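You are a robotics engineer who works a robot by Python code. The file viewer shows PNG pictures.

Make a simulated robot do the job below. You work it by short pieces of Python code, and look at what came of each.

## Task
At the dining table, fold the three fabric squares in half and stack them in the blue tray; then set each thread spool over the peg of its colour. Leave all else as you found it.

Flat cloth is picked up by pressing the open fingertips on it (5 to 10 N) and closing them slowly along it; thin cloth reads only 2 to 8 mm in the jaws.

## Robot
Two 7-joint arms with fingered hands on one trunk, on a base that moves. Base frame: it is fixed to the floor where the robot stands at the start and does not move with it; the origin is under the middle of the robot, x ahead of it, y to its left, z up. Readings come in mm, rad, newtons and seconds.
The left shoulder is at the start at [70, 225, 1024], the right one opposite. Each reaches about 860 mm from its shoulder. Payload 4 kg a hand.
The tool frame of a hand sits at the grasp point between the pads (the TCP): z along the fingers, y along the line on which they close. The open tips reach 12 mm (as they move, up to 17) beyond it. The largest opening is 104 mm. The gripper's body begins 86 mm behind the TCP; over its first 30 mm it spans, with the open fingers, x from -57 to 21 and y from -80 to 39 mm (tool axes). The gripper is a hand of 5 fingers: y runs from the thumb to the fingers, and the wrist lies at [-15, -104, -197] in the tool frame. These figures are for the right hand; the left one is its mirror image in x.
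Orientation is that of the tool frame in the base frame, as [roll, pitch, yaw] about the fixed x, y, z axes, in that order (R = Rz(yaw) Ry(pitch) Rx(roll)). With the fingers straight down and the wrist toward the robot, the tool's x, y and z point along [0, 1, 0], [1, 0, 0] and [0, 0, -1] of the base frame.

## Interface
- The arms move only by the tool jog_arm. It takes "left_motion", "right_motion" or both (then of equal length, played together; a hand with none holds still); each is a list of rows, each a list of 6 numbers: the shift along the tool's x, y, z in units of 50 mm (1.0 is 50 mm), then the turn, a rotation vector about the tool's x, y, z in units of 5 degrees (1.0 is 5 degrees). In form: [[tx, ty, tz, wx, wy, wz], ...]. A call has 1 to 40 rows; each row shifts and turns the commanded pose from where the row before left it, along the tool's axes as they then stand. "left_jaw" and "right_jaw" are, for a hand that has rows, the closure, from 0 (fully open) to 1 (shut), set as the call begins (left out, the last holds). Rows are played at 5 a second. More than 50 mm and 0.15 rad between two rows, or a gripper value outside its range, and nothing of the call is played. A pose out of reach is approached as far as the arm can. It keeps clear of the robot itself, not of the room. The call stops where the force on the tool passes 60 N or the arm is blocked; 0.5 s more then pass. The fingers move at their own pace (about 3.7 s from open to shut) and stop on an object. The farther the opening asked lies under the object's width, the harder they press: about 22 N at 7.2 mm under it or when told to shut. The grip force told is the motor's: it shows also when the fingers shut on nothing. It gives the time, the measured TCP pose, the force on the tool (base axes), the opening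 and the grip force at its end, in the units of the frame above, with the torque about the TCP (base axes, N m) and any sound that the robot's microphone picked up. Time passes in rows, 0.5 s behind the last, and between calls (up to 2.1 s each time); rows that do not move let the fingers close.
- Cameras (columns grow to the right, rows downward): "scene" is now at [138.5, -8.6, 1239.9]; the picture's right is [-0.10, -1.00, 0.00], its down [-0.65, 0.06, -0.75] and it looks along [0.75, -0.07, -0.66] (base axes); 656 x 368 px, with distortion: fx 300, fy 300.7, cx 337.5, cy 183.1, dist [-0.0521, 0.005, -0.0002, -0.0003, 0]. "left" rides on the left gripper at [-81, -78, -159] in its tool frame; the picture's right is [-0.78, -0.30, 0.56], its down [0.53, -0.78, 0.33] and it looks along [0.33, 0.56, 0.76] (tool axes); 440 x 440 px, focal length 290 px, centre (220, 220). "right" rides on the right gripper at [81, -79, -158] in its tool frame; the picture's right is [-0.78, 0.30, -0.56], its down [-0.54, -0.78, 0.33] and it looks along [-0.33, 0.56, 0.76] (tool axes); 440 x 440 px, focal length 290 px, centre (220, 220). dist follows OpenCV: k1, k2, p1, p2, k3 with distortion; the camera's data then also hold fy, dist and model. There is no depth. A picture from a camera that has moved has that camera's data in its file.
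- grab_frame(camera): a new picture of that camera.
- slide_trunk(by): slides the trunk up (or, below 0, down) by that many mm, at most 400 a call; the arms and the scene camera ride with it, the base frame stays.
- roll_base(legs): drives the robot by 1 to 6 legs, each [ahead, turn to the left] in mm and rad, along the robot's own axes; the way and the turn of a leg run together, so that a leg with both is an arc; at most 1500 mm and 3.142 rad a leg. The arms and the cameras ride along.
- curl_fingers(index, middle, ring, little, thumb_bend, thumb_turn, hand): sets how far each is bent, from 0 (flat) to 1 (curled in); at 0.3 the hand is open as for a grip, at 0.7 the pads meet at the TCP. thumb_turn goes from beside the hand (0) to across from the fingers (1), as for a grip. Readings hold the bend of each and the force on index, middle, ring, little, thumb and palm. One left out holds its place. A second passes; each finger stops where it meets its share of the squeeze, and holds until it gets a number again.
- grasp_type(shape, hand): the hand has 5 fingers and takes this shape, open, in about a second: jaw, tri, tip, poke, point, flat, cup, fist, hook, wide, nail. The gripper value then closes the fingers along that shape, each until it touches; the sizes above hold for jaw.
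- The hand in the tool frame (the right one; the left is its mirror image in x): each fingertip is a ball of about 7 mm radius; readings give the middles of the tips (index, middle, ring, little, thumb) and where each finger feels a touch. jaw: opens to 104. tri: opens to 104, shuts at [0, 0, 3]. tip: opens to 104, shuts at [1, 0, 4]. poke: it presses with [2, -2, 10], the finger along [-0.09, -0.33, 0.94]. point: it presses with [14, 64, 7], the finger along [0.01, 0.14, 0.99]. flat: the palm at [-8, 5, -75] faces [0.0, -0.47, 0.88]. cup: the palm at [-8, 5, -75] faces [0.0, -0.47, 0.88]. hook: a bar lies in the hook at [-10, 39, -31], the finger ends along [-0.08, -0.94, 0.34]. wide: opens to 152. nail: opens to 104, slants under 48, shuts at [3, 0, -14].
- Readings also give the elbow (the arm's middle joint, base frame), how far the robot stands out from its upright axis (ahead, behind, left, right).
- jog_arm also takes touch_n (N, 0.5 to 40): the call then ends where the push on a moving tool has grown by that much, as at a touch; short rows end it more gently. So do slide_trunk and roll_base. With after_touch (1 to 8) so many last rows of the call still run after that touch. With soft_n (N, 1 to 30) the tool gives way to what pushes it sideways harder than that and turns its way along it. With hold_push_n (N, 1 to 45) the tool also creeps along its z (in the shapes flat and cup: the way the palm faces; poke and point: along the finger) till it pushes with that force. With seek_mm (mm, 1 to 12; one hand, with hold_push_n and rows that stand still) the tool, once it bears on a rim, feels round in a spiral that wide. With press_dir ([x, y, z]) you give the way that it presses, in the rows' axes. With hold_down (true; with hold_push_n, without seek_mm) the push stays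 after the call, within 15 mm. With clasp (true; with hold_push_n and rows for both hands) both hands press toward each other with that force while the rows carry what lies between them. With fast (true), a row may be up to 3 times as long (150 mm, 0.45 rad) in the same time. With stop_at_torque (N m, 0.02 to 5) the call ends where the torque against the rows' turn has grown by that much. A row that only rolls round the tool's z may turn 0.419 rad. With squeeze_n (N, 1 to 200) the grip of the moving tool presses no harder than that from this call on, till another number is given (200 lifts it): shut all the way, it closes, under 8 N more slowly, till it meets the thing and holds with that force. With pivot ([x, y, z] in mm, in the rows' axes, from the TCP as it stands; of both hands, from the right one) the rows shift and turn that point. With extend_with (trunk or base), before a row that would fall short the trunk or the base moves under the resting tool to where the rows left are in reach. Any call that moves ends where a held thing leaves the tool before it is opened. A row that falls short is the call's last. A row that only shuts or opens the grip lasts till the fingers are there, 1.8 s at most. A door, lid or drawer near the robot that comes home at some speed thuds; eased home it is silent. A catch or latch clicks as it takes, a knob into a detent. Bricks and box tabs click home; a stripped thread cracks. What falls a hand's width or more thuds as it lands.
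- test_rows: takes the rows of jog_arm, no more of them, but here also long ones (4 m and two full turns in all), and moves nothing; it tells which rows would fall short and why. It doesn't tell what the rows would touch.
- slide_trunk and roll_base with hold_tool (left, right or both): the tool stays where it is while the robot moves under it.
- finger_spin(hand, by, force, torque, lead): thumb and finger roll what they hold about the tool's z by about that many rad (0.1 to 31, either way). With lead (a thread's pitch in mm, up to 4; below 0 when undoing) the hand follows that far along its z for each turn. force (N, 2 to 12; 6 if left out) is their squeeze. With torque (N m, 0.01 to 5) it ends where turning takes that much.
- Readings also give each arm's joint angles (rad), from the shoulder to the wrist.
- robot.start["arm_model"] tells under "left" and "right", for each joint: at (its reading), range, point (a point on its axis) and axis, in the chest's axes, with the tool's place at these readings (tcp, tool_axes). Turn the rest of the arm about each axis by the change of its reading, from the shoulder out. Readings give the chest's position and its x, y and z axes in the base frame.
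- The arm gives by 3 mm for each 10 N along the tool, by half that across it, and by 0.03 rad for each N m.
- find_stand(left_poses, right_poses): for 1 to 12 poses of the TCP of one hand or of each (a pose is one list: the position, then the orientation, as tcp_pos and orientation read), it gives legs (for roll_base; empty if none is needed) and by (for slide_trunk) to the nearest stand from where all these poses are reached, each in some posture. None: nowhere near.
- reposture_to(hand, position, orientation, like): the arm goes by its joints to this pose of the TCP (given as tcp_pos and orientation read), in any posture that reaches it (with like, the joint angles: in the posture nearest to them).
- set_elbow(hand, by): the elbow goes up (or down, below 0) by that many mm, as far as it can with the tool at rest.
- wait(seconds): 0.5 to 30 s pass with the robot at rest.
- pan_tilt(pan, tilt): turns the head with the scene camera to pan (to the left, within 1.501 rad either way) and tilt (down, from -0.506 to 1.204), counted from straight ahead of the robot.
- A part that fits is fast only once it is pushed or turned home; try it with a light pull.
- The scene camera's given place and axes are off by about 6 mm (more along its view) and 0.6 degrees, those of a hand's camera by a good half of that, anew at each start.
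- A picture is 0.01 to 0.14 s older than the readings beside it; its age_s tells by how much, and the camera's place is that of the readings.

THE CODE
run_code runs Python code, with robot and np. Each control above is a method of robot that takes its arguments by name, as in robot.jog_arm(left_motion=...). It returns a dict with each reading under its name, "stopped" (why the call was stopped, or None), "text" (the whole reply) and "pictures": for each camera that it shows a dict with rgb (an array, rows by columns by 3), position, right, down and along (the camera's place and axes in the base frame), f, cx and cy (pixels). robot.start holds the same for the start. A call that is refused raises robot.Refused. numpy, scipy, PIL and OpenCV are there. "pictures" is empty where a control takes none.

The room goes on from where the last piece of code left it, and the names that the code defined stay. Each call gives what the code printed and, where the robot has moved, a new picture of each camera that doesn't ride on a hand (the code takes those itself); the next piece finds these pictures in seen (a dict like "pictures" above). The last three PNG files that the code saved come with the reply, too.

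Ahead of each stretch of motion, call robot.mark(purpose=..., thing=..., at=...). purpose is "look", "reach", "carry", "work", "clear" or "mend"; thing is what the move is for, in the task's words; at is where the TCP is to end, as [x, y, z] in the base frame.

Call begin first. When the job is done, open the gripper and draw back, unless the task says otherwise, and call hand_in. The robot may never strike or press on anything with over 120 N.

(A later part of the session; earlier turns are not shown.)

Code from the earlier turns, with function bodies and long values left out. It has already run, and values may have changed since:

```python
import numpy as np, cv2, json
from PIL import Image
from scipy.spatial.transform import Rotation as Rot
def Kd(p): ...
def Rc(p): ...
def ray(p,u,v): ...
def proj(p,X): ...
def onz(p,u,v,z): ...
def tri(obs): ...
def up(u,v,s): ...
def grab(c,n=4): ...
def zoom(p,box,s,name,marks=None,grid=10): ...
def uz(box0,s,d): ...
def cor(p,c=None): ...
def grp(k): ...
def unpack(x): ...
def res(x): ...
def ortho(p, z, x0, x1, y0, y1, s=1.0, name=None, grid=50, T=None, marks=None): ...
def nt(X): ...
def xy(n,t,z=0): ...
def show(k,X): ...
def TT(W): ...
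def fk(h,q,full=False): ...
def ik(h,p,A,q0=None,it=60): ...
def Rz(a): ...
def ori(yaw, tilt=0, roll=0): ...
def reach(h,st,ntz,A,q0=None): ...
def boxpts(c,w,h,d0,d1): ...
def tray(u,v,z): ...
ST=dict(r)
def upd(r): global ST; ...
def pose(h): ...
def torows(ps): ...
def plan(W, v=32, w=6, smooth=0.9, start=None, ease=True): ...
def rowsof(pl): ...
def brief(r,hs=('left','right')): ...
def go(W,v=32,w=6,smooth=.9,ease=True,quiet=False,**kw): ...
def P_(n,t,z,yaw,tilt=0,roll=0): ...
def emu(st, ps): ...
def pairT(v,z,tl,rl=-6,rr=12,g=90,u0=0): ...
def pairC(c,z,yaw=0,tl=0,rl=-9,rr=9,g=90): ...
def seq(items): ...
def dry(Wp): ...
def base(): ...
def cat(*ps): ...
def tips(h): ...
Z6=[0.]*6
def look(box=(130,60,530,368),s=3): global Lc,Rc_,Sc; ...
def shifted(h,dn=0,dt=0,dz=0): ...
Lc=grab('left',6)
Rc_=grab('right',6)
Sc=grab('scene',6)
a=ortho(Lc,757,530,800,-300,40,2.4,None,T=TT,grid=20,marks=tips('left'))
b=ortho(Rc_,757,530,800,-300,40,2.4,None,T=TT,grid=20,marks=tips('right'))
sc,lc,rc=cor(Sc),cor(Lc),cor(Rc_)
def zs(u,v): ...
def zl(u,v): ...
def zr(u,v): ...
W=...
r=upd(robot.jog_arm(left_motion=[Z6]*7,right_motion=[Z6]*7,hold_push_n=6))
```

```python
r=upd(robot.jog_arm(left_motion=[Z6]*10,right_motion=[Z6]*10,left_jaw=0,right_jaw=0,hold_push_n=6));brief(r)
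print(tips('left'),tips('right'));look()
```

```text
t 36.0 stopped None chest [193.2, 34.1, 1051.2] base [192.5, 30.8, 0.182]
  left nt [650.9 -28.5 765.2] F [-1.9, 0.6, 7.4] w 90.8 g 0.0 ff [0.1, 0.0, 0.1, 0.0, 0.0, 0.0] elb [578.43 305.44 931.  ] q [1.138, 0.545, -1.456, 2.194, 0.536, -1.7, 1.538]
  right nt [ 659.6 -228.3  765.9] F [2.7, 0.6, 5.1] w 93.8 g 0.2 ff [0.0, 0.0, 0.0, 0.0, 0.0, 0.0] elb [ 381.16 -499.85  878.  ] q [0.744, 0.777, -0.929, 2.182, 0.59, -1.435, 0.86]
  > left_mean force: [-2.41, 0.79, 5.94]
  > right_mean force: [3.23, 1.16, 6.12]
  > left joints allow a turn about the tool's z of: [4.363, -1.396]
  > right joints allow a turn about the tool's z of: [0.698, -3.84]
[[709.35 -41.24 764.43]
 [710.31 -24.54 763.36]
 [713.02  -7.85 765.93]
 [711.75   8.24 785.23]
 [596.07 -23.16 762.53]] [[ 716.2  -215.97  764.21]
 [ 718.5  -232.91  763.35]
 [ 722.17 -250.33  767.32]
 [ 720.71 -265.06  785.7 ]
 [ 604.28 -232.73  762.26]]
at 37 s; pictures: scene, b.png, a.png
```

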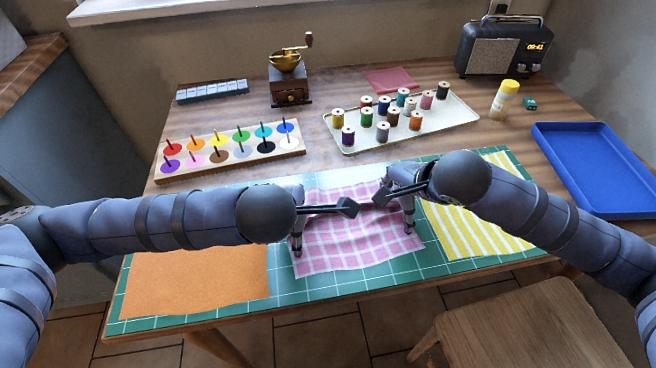

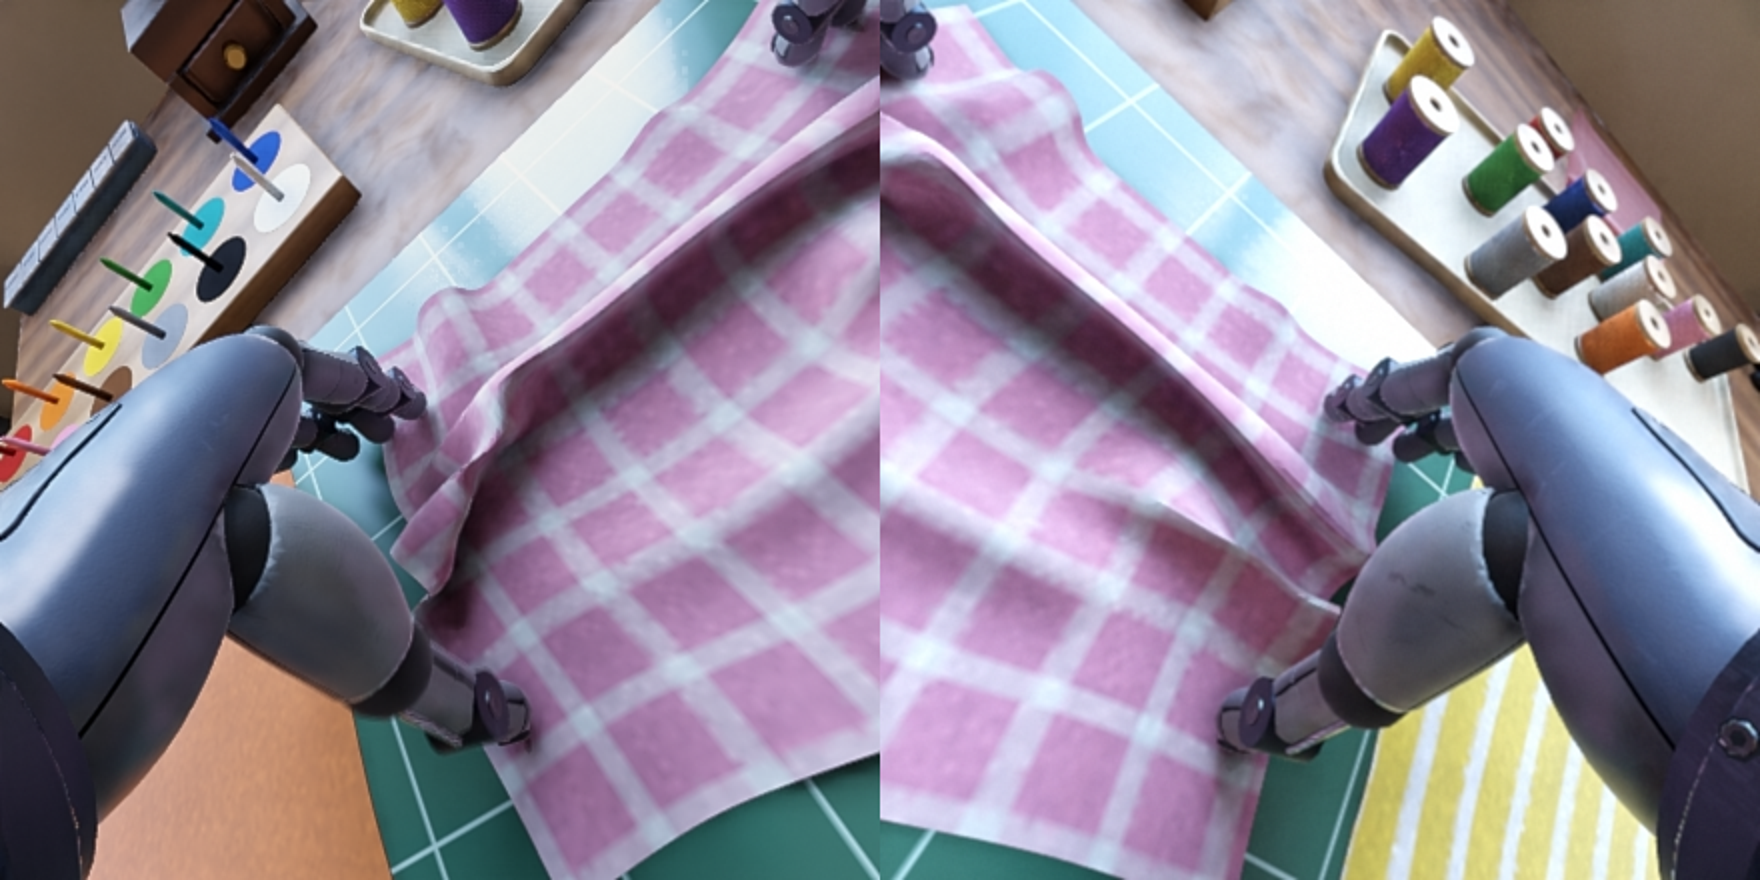

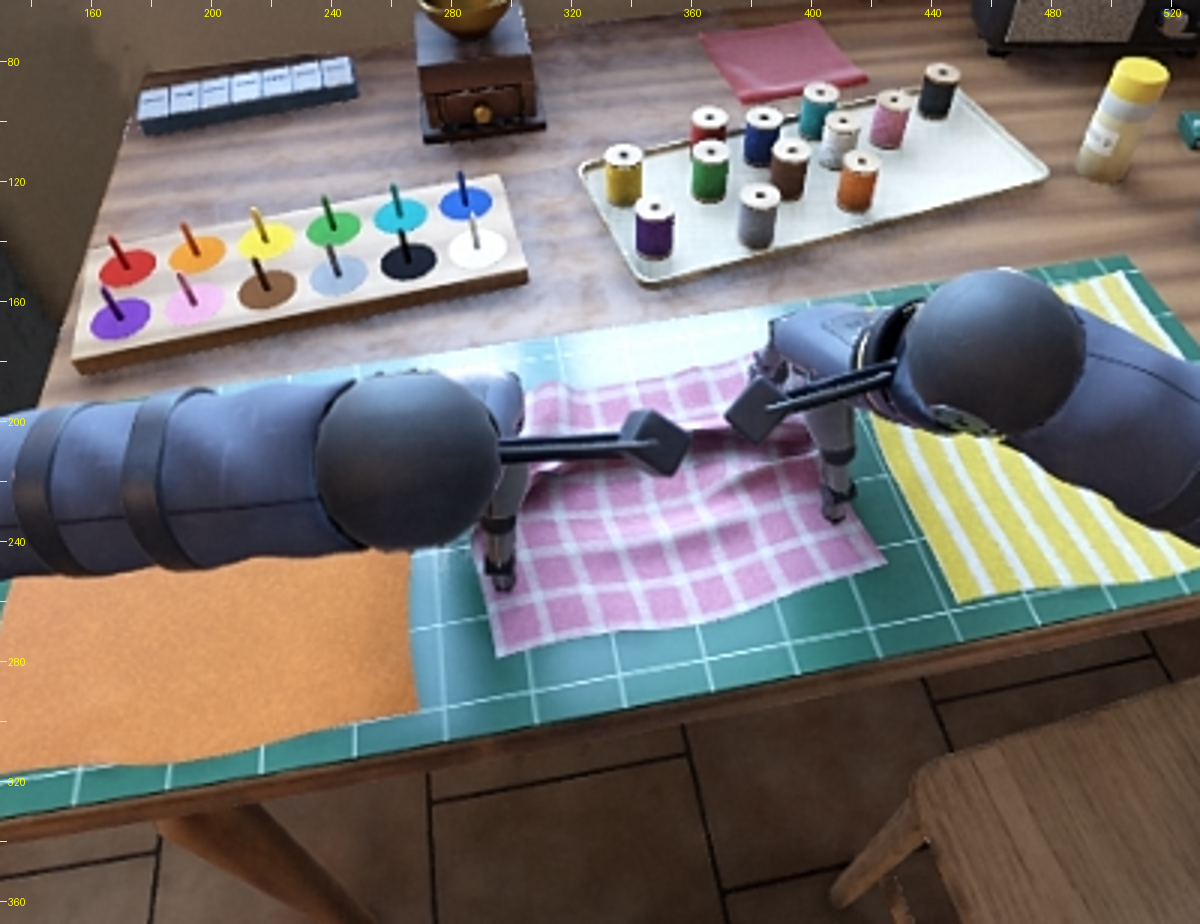

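```python
def about(ps,pt,dR):
    p,A=ps;c=p+A@np.array(pt,float);B=A@dR;return c-B@np.array(pt,float),B
Rx=lambda a:Rot.from_euler('x',a,degrees=True).as_matrix()
Ry=lambda a:Rot.from_euler('y',a,degrees=True).as_matrix()
W={}
for h in('left','right'):
    a=about(pose(h),[0,58,4],Rx(9));W[h]=[a,(a[0]+xy(44,0,0),a[1])]
robot.mark(purpose='mend',thing='pink fabric square',at=[float(x) for x in W['right'][-1][0]])
r=go(W,v=4.5,w=3,smooth=.4,hold_push_n=6)
print(tips('left'),tips('right'));look()
ortho(Sc,757,520,810,-300,40,3,'c.png',T=TT,grid=20)
```

```text
t 40.3 stopped None chest [192.4, 33.8, 1051.3] base [192.6, 30.8, 0.182]
  left nt [695.9 -29.4 773.5] F [-3.5, -0.7, 7.3] w 93.8 g 0.1 ff [0.1, 0.1, 0.1, 0.1, 0.0, 0.0] elb [585.77 298.87 943.  ] q [1.178, 0.527, -1.351, 1.977, 0.749, -1.621, 1.358]
  right nt [ 703.8 -228.6  774.6] F [-2.3, -0.9, 6.1] w 97.6 g 0.1 ff [0.0, 0.0, 0.0, 0.1, 0.1, 0.0] elb [ 430.51 -470.57  888.  ] q [0.89, 0.641, -0.922, 1.92, 0.761, -1.532, 0.73]
  > left joints allow a turn about the tool's z of: [3.84, -1.92]
  > right joints allow a turn about the tool's z of: [2.443, -3.491]
[[753.69 -41.9  764.41]
 [756.46 -24.99 762.87]
 [757.53  -8.52 765.96]
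 [758.93   7.22 785.53]
 [637.98 -23.15 780.07]] [[ 759.58 -216.55  764.24]
 [ 765.88 -233.77  763.32]
 [ 765.87 -250.88  767.05]
 [ 767.15 -265.26  785.72]
 [ 645.57 -234.63  781.08]]
at 41 s; pictures: scene, b.png, a.png, c.png
```

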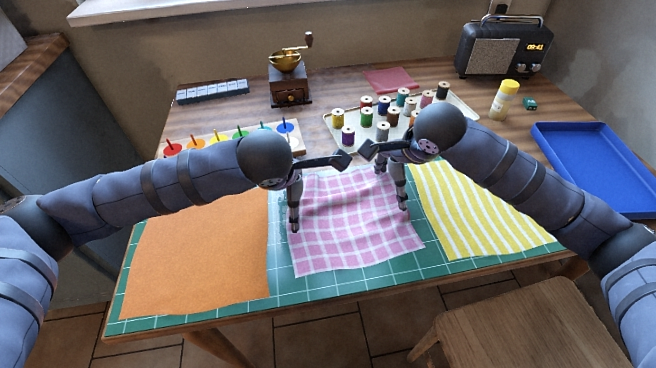

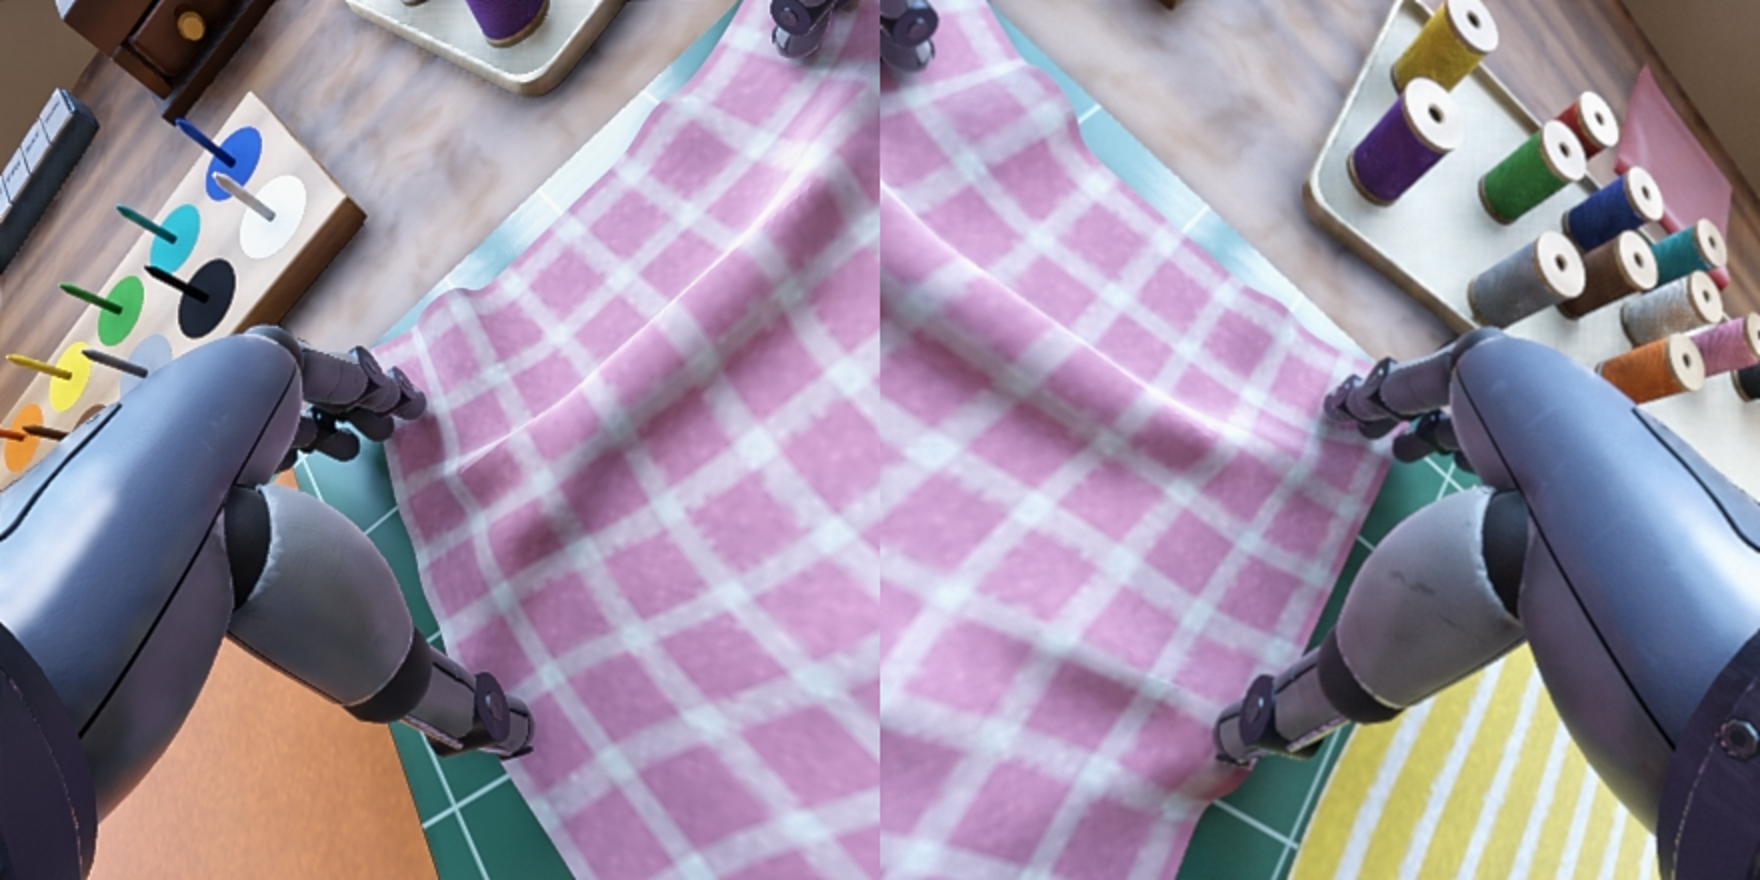

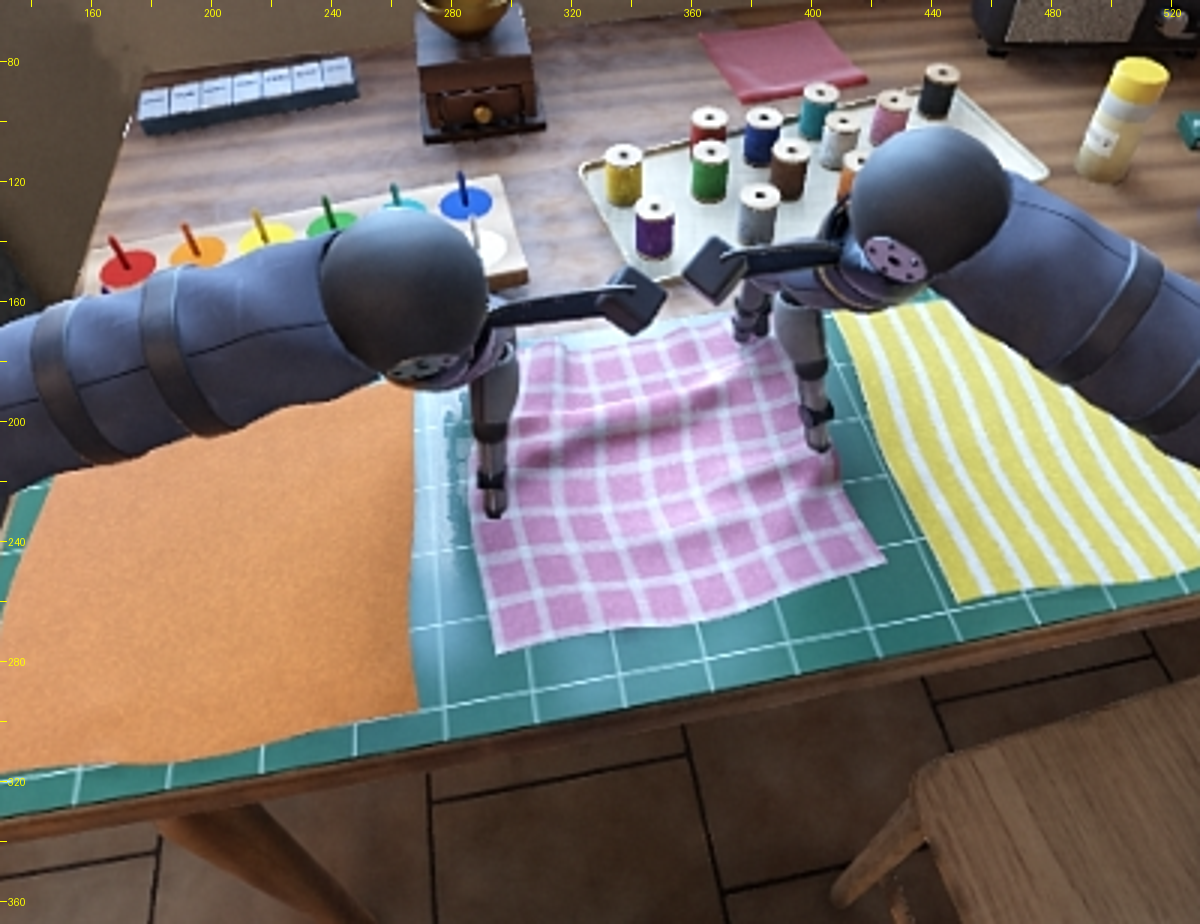

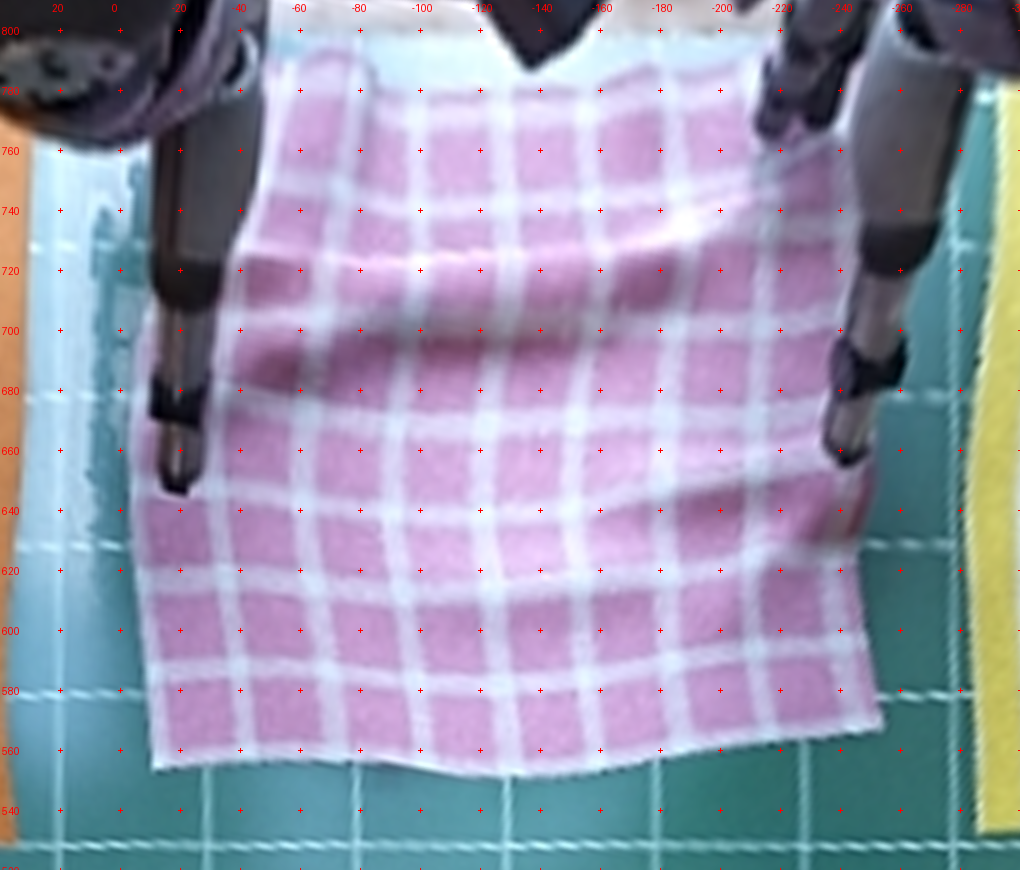

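```python
r=go({h:[shifted(h,dn=17)] for h in('left','right')},v=4.5,smooth=.4,hold_push_n=6,quiet=True)
r=go({h:[shifted(h,dz=14)] for h in('left','right')},v=12,smooth=.3,quiet=True)
W={'left':[P_(679,-30,786,-6,1.3,0)],'right':[P_(684,-227,786,6,1.3,0)]}
r=go(W,v=6,w=1.6,left_jaw=.42,right_jaw=.42)
look()
a=ortho(Lc,757,540,830,-300,40,2.4,None,T=TT,grid=20,marks=tips('left'));b=ortho(Rc_,757,540,830,-300,40,2.4,None,T=TT,grid=20,marks=tips('right'))
Image.fromarray(np.hstack([np.array(a),np.array(b)])).save('c.png')
ortho(Sc,757,520,830,-300,40,3,'a.png',T=TT,grid=20)
```

```text
t 48.0 stopped None chest [194.5, 34.2, 1051.2] base [192.5, 30.8, 0.182]
  left nt [679.  -30.2 785.7] F [-0.4, 1.8, 0.3] w 60.2 g 0.0 ff [0.0, 0.0, 0.0, 0.0, 0.0, 0.1] elb [581.96 303.35 938.  ] q [1.161, 0.539, -1.379, 2.131, 0.586, -1.689, 1.461]
  right nt [ 684.  -227.2  785.7] F [-0.7, 0.3, -0.8] w 59.2 g 0.2 ff [0.0, 0.1, 0.0, 0.0, 0.0, 0.0] elb [ 402.55 -488.88  882.  ] q [0.81, 0.721, -0.902, 2.115, 0.632, -1.482, 0.815]
  > left joints allow a turn about the tool's z of: [4.189, -1.571]
  > right joints allow a turn about the tool's z of: [1.92, -3.84]
at 48 s; pictures: scene, b.png, c.png, a.png
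```

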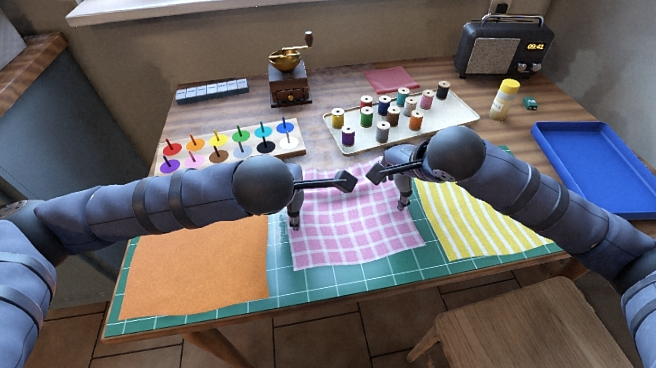

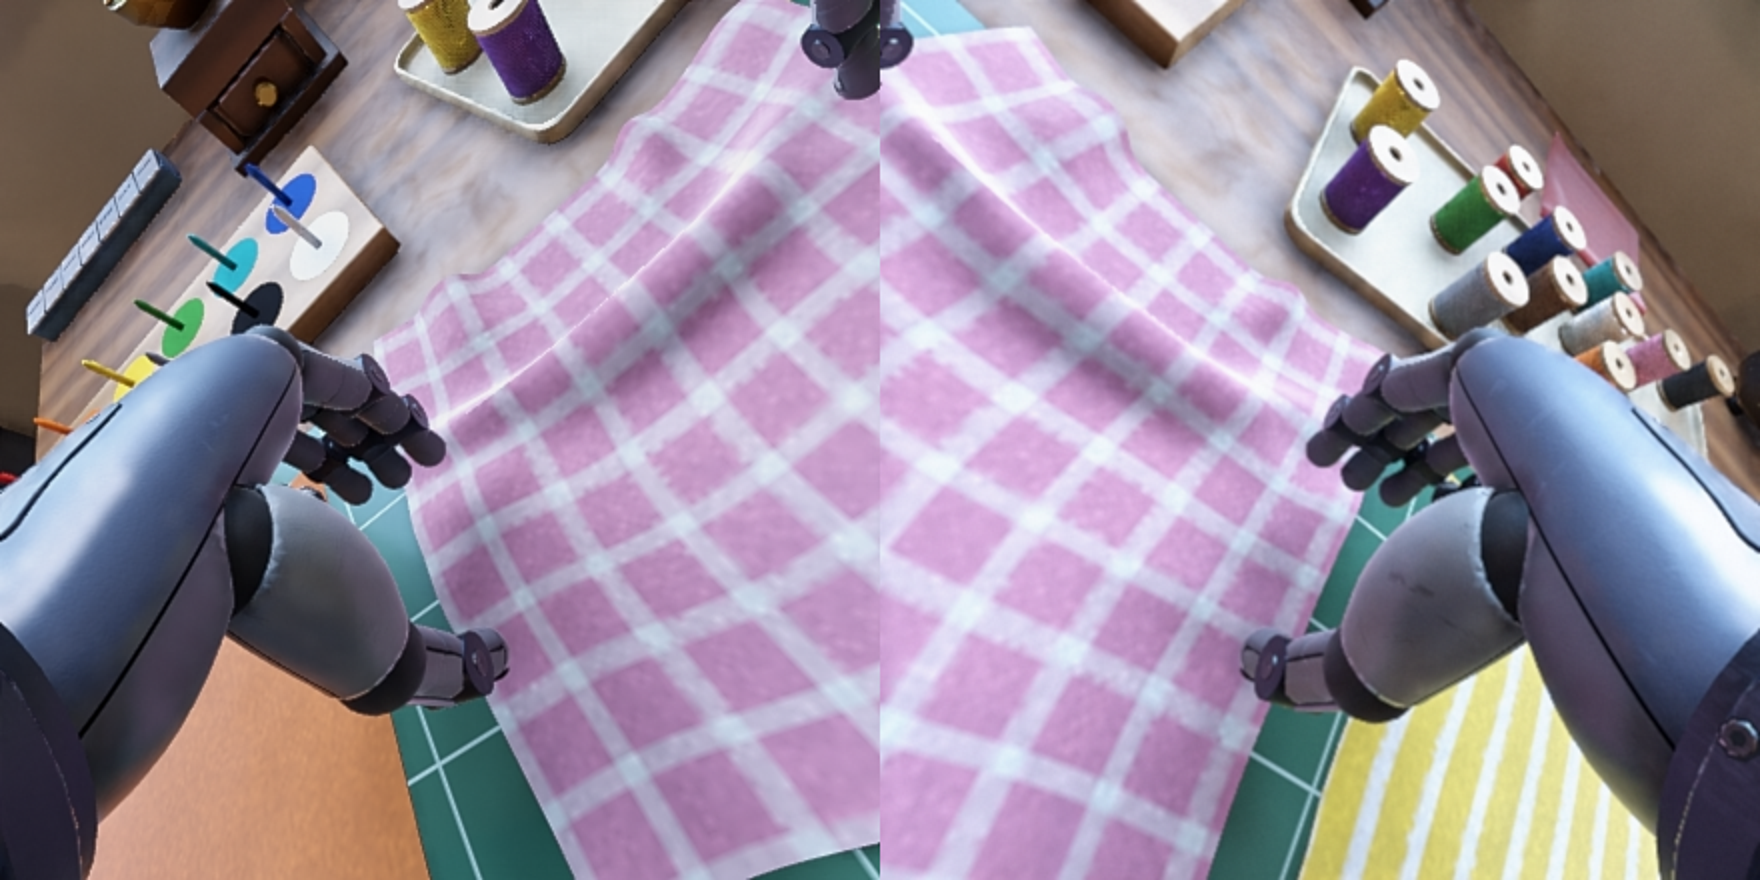

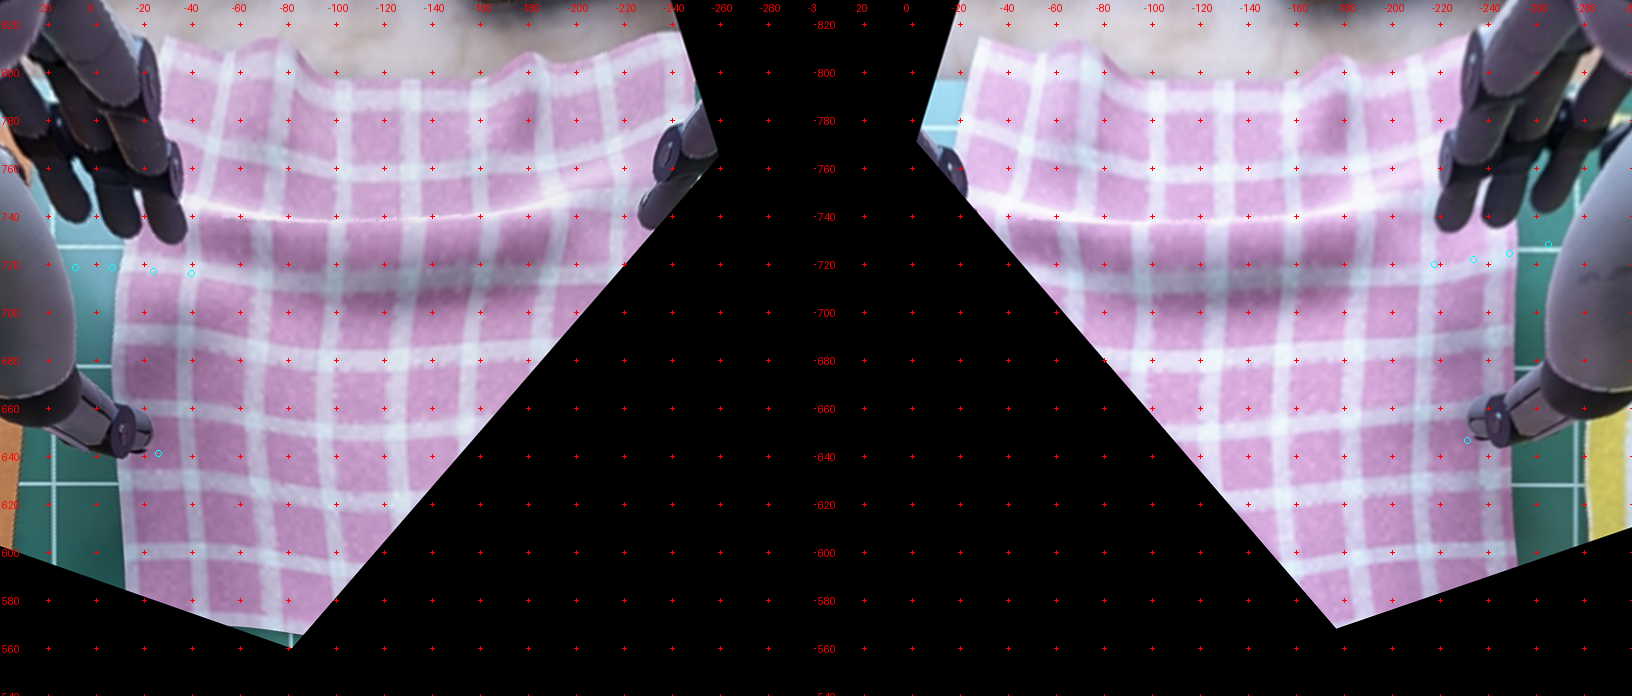

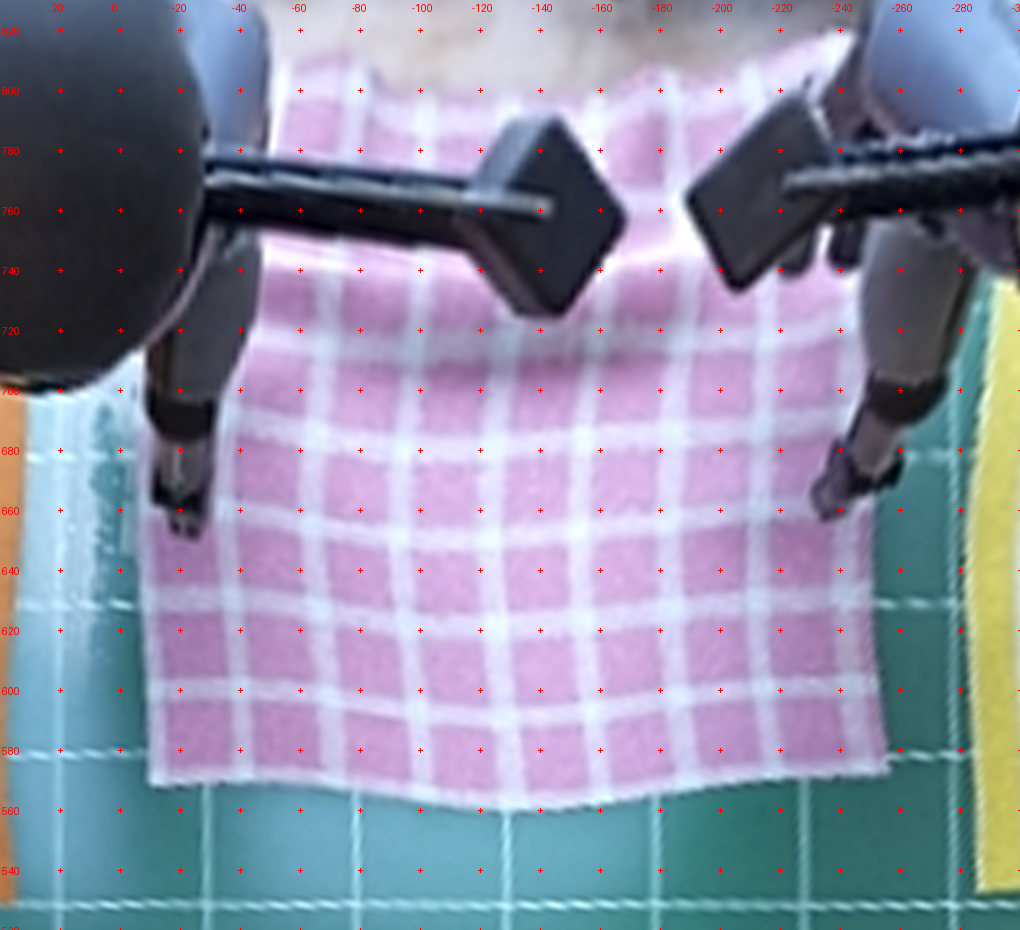

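```python
W={'left':[P_(692,-32,777,-6,1.3,0),P_(692,-32,769,-6,1.3,0)],'right':[P_(695,-227,777,6,1.3,0),P_(695,-227,769,6,1.3,0)]}
robot.mark(purpose='mend',thing='pink fabric square',at=[float(x) for x in xy(695,-227,766)])
r=go(W,v=8,smooth=.5,quiet=True)
r=upd(robot.jog_arm(left_motion=[Z6]*5,right_motion=[Z6]*5,hold_push_n=8));brief(r)
print(tips('left'),tips('right'))
r=upd(robot.jog_arm(left_motion=[Z6]*12,right_motion=[Z6]*12,left_jaw=1,right_jaw=1,hold_push_n=8));brief(r)
print(tips('left'),tips('right'));look()
```

```text
t 50.4 stopped None chest [193.0, 34.3, 1051.3] base [192.5, 30.8, 0.182]
  left nt [691.3 -32.2 766.9] F [-0.6, 0.9, 7.5] w 59.8 g 0.0 ff [0.0, 0.0, 0.0, 0.1, 0.0, 0.0] elb [578.77 303.23 929.  ] q [1.129, 0.539, -1.393, 2.07, 0.552, -1.623, 1.438]
  right nt [ 695.9 -225.8  767.9] F [1.4, 0.5, 8.9] w 60.9 g 0.0 ff [0.1, 0.0, 0.0, 0.0, 0.1, 0.2] elb [ 401.23 -483.2   875.  ] q [0.785, 0.703, -0.916, 2.054, 0.597, -1.421, 0.798]
  > left_mean force: [-0.81, 0.94, 6.33]
  > right_mean force: [1.12, 0.07, 6.43]
  > left joints allow a turn about the tool's z of: [4.189, -1.571]
  > right joints allow a turn about the tool's z of: [0.873, -3.665]
[[728.36 -41.75 763.28]
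 [729.05 -25.73 763.52]
 [730.86  -8.82 767.87]
 [730.98   6.49 778.3 ]
 [653.37 -28.2  762.73]] [[ 731.93 -216.15  765.42]
 [ 733.97 -232.53  765.59]
 [ 736.41 -247.76  768.98]
 [ 740.05 -263.89  780.4 ]
 [ 658.41 -229.98  763.57]]
t 55.8 stopped None chest [192.6, 33.8, 1051.3] base [192.5, 30.8, 0.182]
  left nt [691.1 -33.2 765.4] F [-0.7, 1.2, 8.6] w 2.0 g 21.8 ff [0.1, 0.0, 0.0, 0.0, 3.9, 0.1] elb [577.82 303.53 928.  ] q [1.124, 0.539, -1.396, 2.072, 0.536, -1.618, 1.442]
  right nt [ 693.7 -226.1  767.1] F [-1.8, -2.4, 8.2] w 0.0 g 21.7 ff [0.1, 0.0, 0.0, 0.0, 0.0, 0.1] elb [ 399.66 -484.8   874.  ] q [0.778, 0.707, -0.916, 2.063, 0.592, -1.415, 0.799]
  > left_mean force: [-2.28, 0.67, 7.8]
  > left_touch: [-, -, -, -, [-2.2, -14.8, 9.4]]
  > right_mean force: [-2.39, -2.41, 8.07]
  > left joints allow a turn about the tool's z of: [4.189, -1.571]
  > right joints allow a turn about the tool's z of: [0.873, -3.665]
[[687.57 -39.25 763.07]
 [697.   -22.56 763.55]
 [693.7   -6.21 764.7 ]
 [733.7    5.87 777.22]
 [679.16 -31.1  764.37]] [[ 690.03 -220.32  764.73]
 [ 693.19 -239.29  764.52]
 [ 694.61 -252.92  766.59]
 [ 699.68 -268.69  779.16]
 [ 676.96 -227.76  764.33]]
at 56 s; pictures: scene, b.png, a.png
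```

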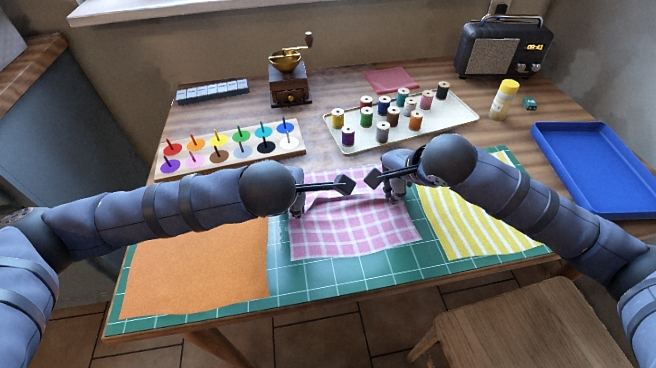

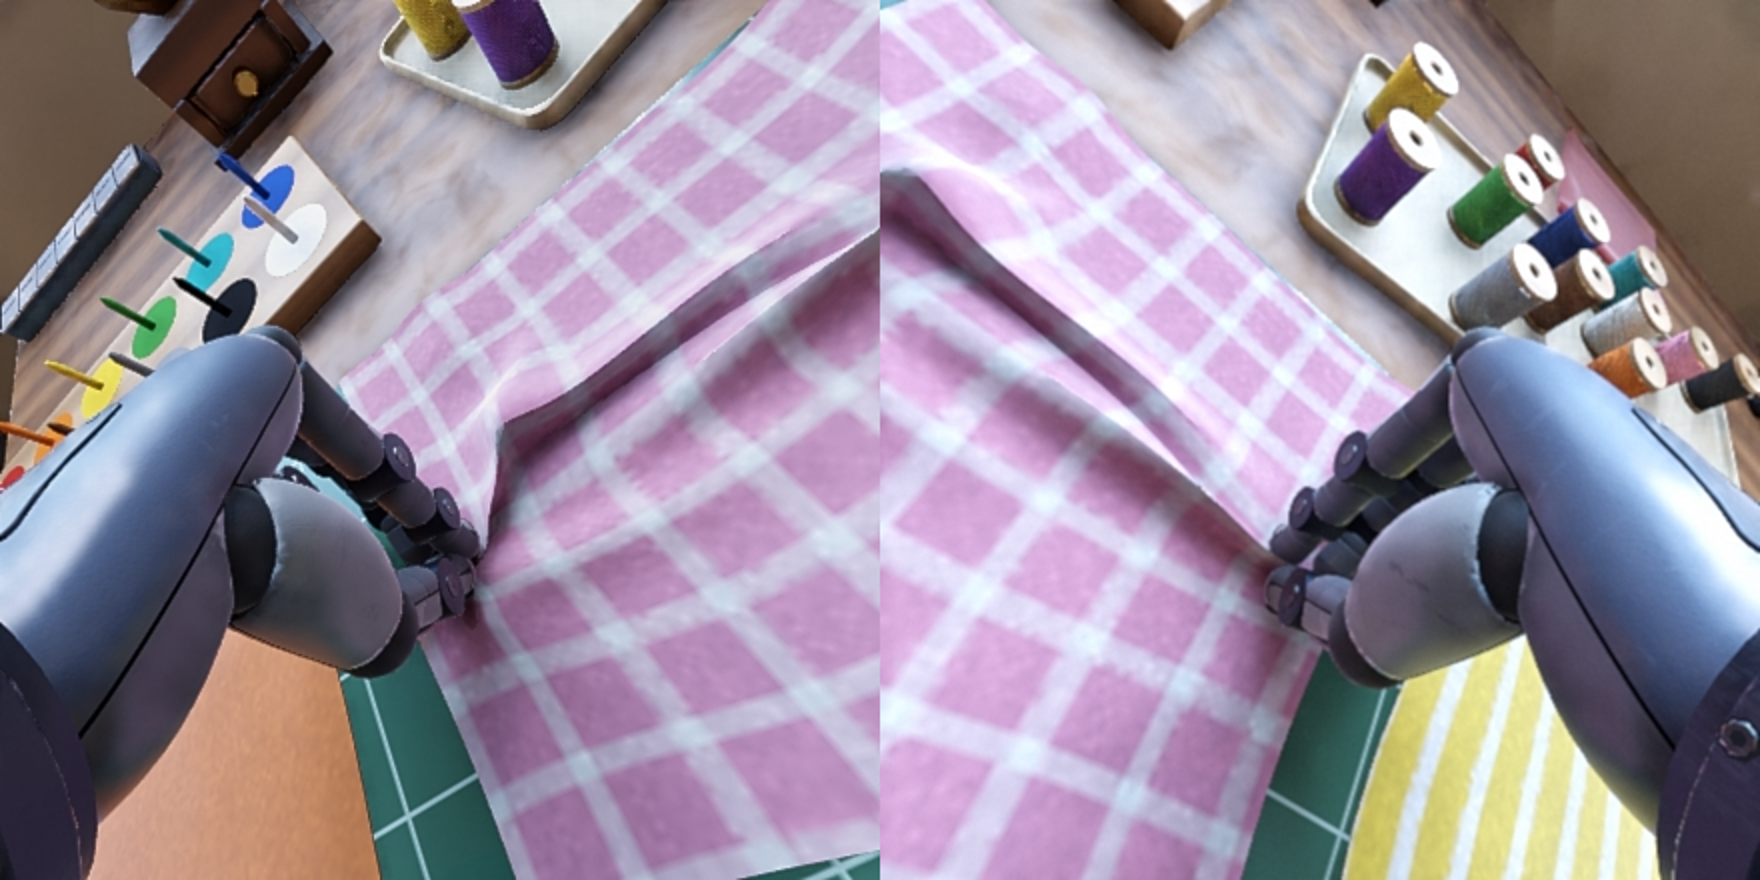

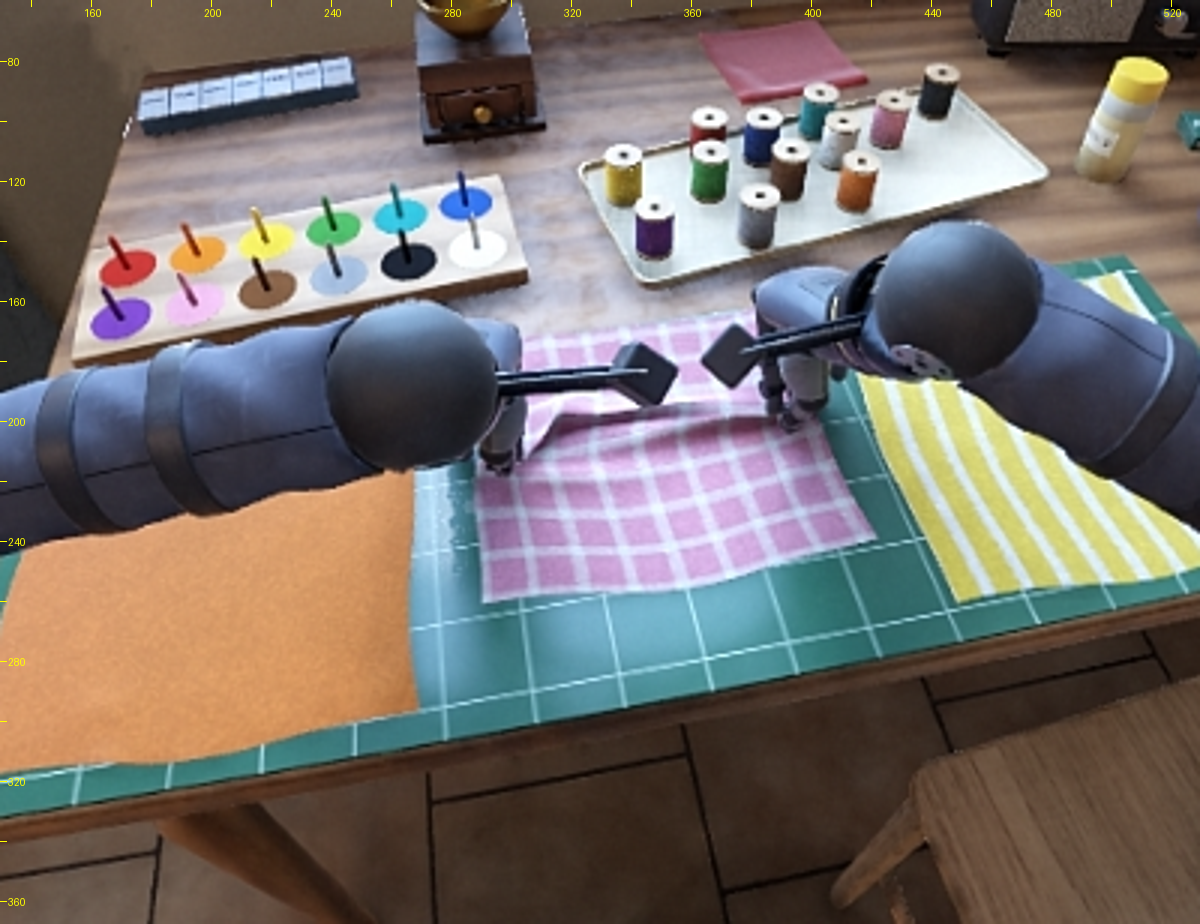

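```python
def close_up():
    global Lc,Rc_,Sc
    Lc=grab('left',6);Rc_=grab('right',6);Sc=grab('scene',6)
    g=lambda im:(255*(np.array(im)/255.)**.65).astype(np.uint8)
    a=zoom(Lc,(180,215,280,335),9,None);b=zoom(Rc_,(160,215,260,335),9,None)
    Image.fromarray(np.hstack([g(a),g(b)])).save('b.png')
close_up()
zoom(Sc,(270,155,440,275),9,'a.png')
print(ST['left_fingertips'],ST['right_fingertips'],ST['left_bend'],ST['right_bend'])
```

```text
[[-6.4, -2.9, 2.3], [11.2, 4.7, 1.9], [27.1, -0.3, 0.5], [43.3, 38.5, -11.1], [0.8, -12.1, 0.7]] [[6.1, -3.1, 2.3], [-13.1, -2.0, 2.5], [-26.8, -2.0, 0.4], [-43.0, 1.7, -12.1], [0.1, -16.9, 2.3]] [0.72, 0.71, 0.72, 0.46, 0.63, 1.0] [0.72, 0.72, 0.72, 0.72, 0.62, 1.0]
at 56 s; pictures: b.png, a.png
```

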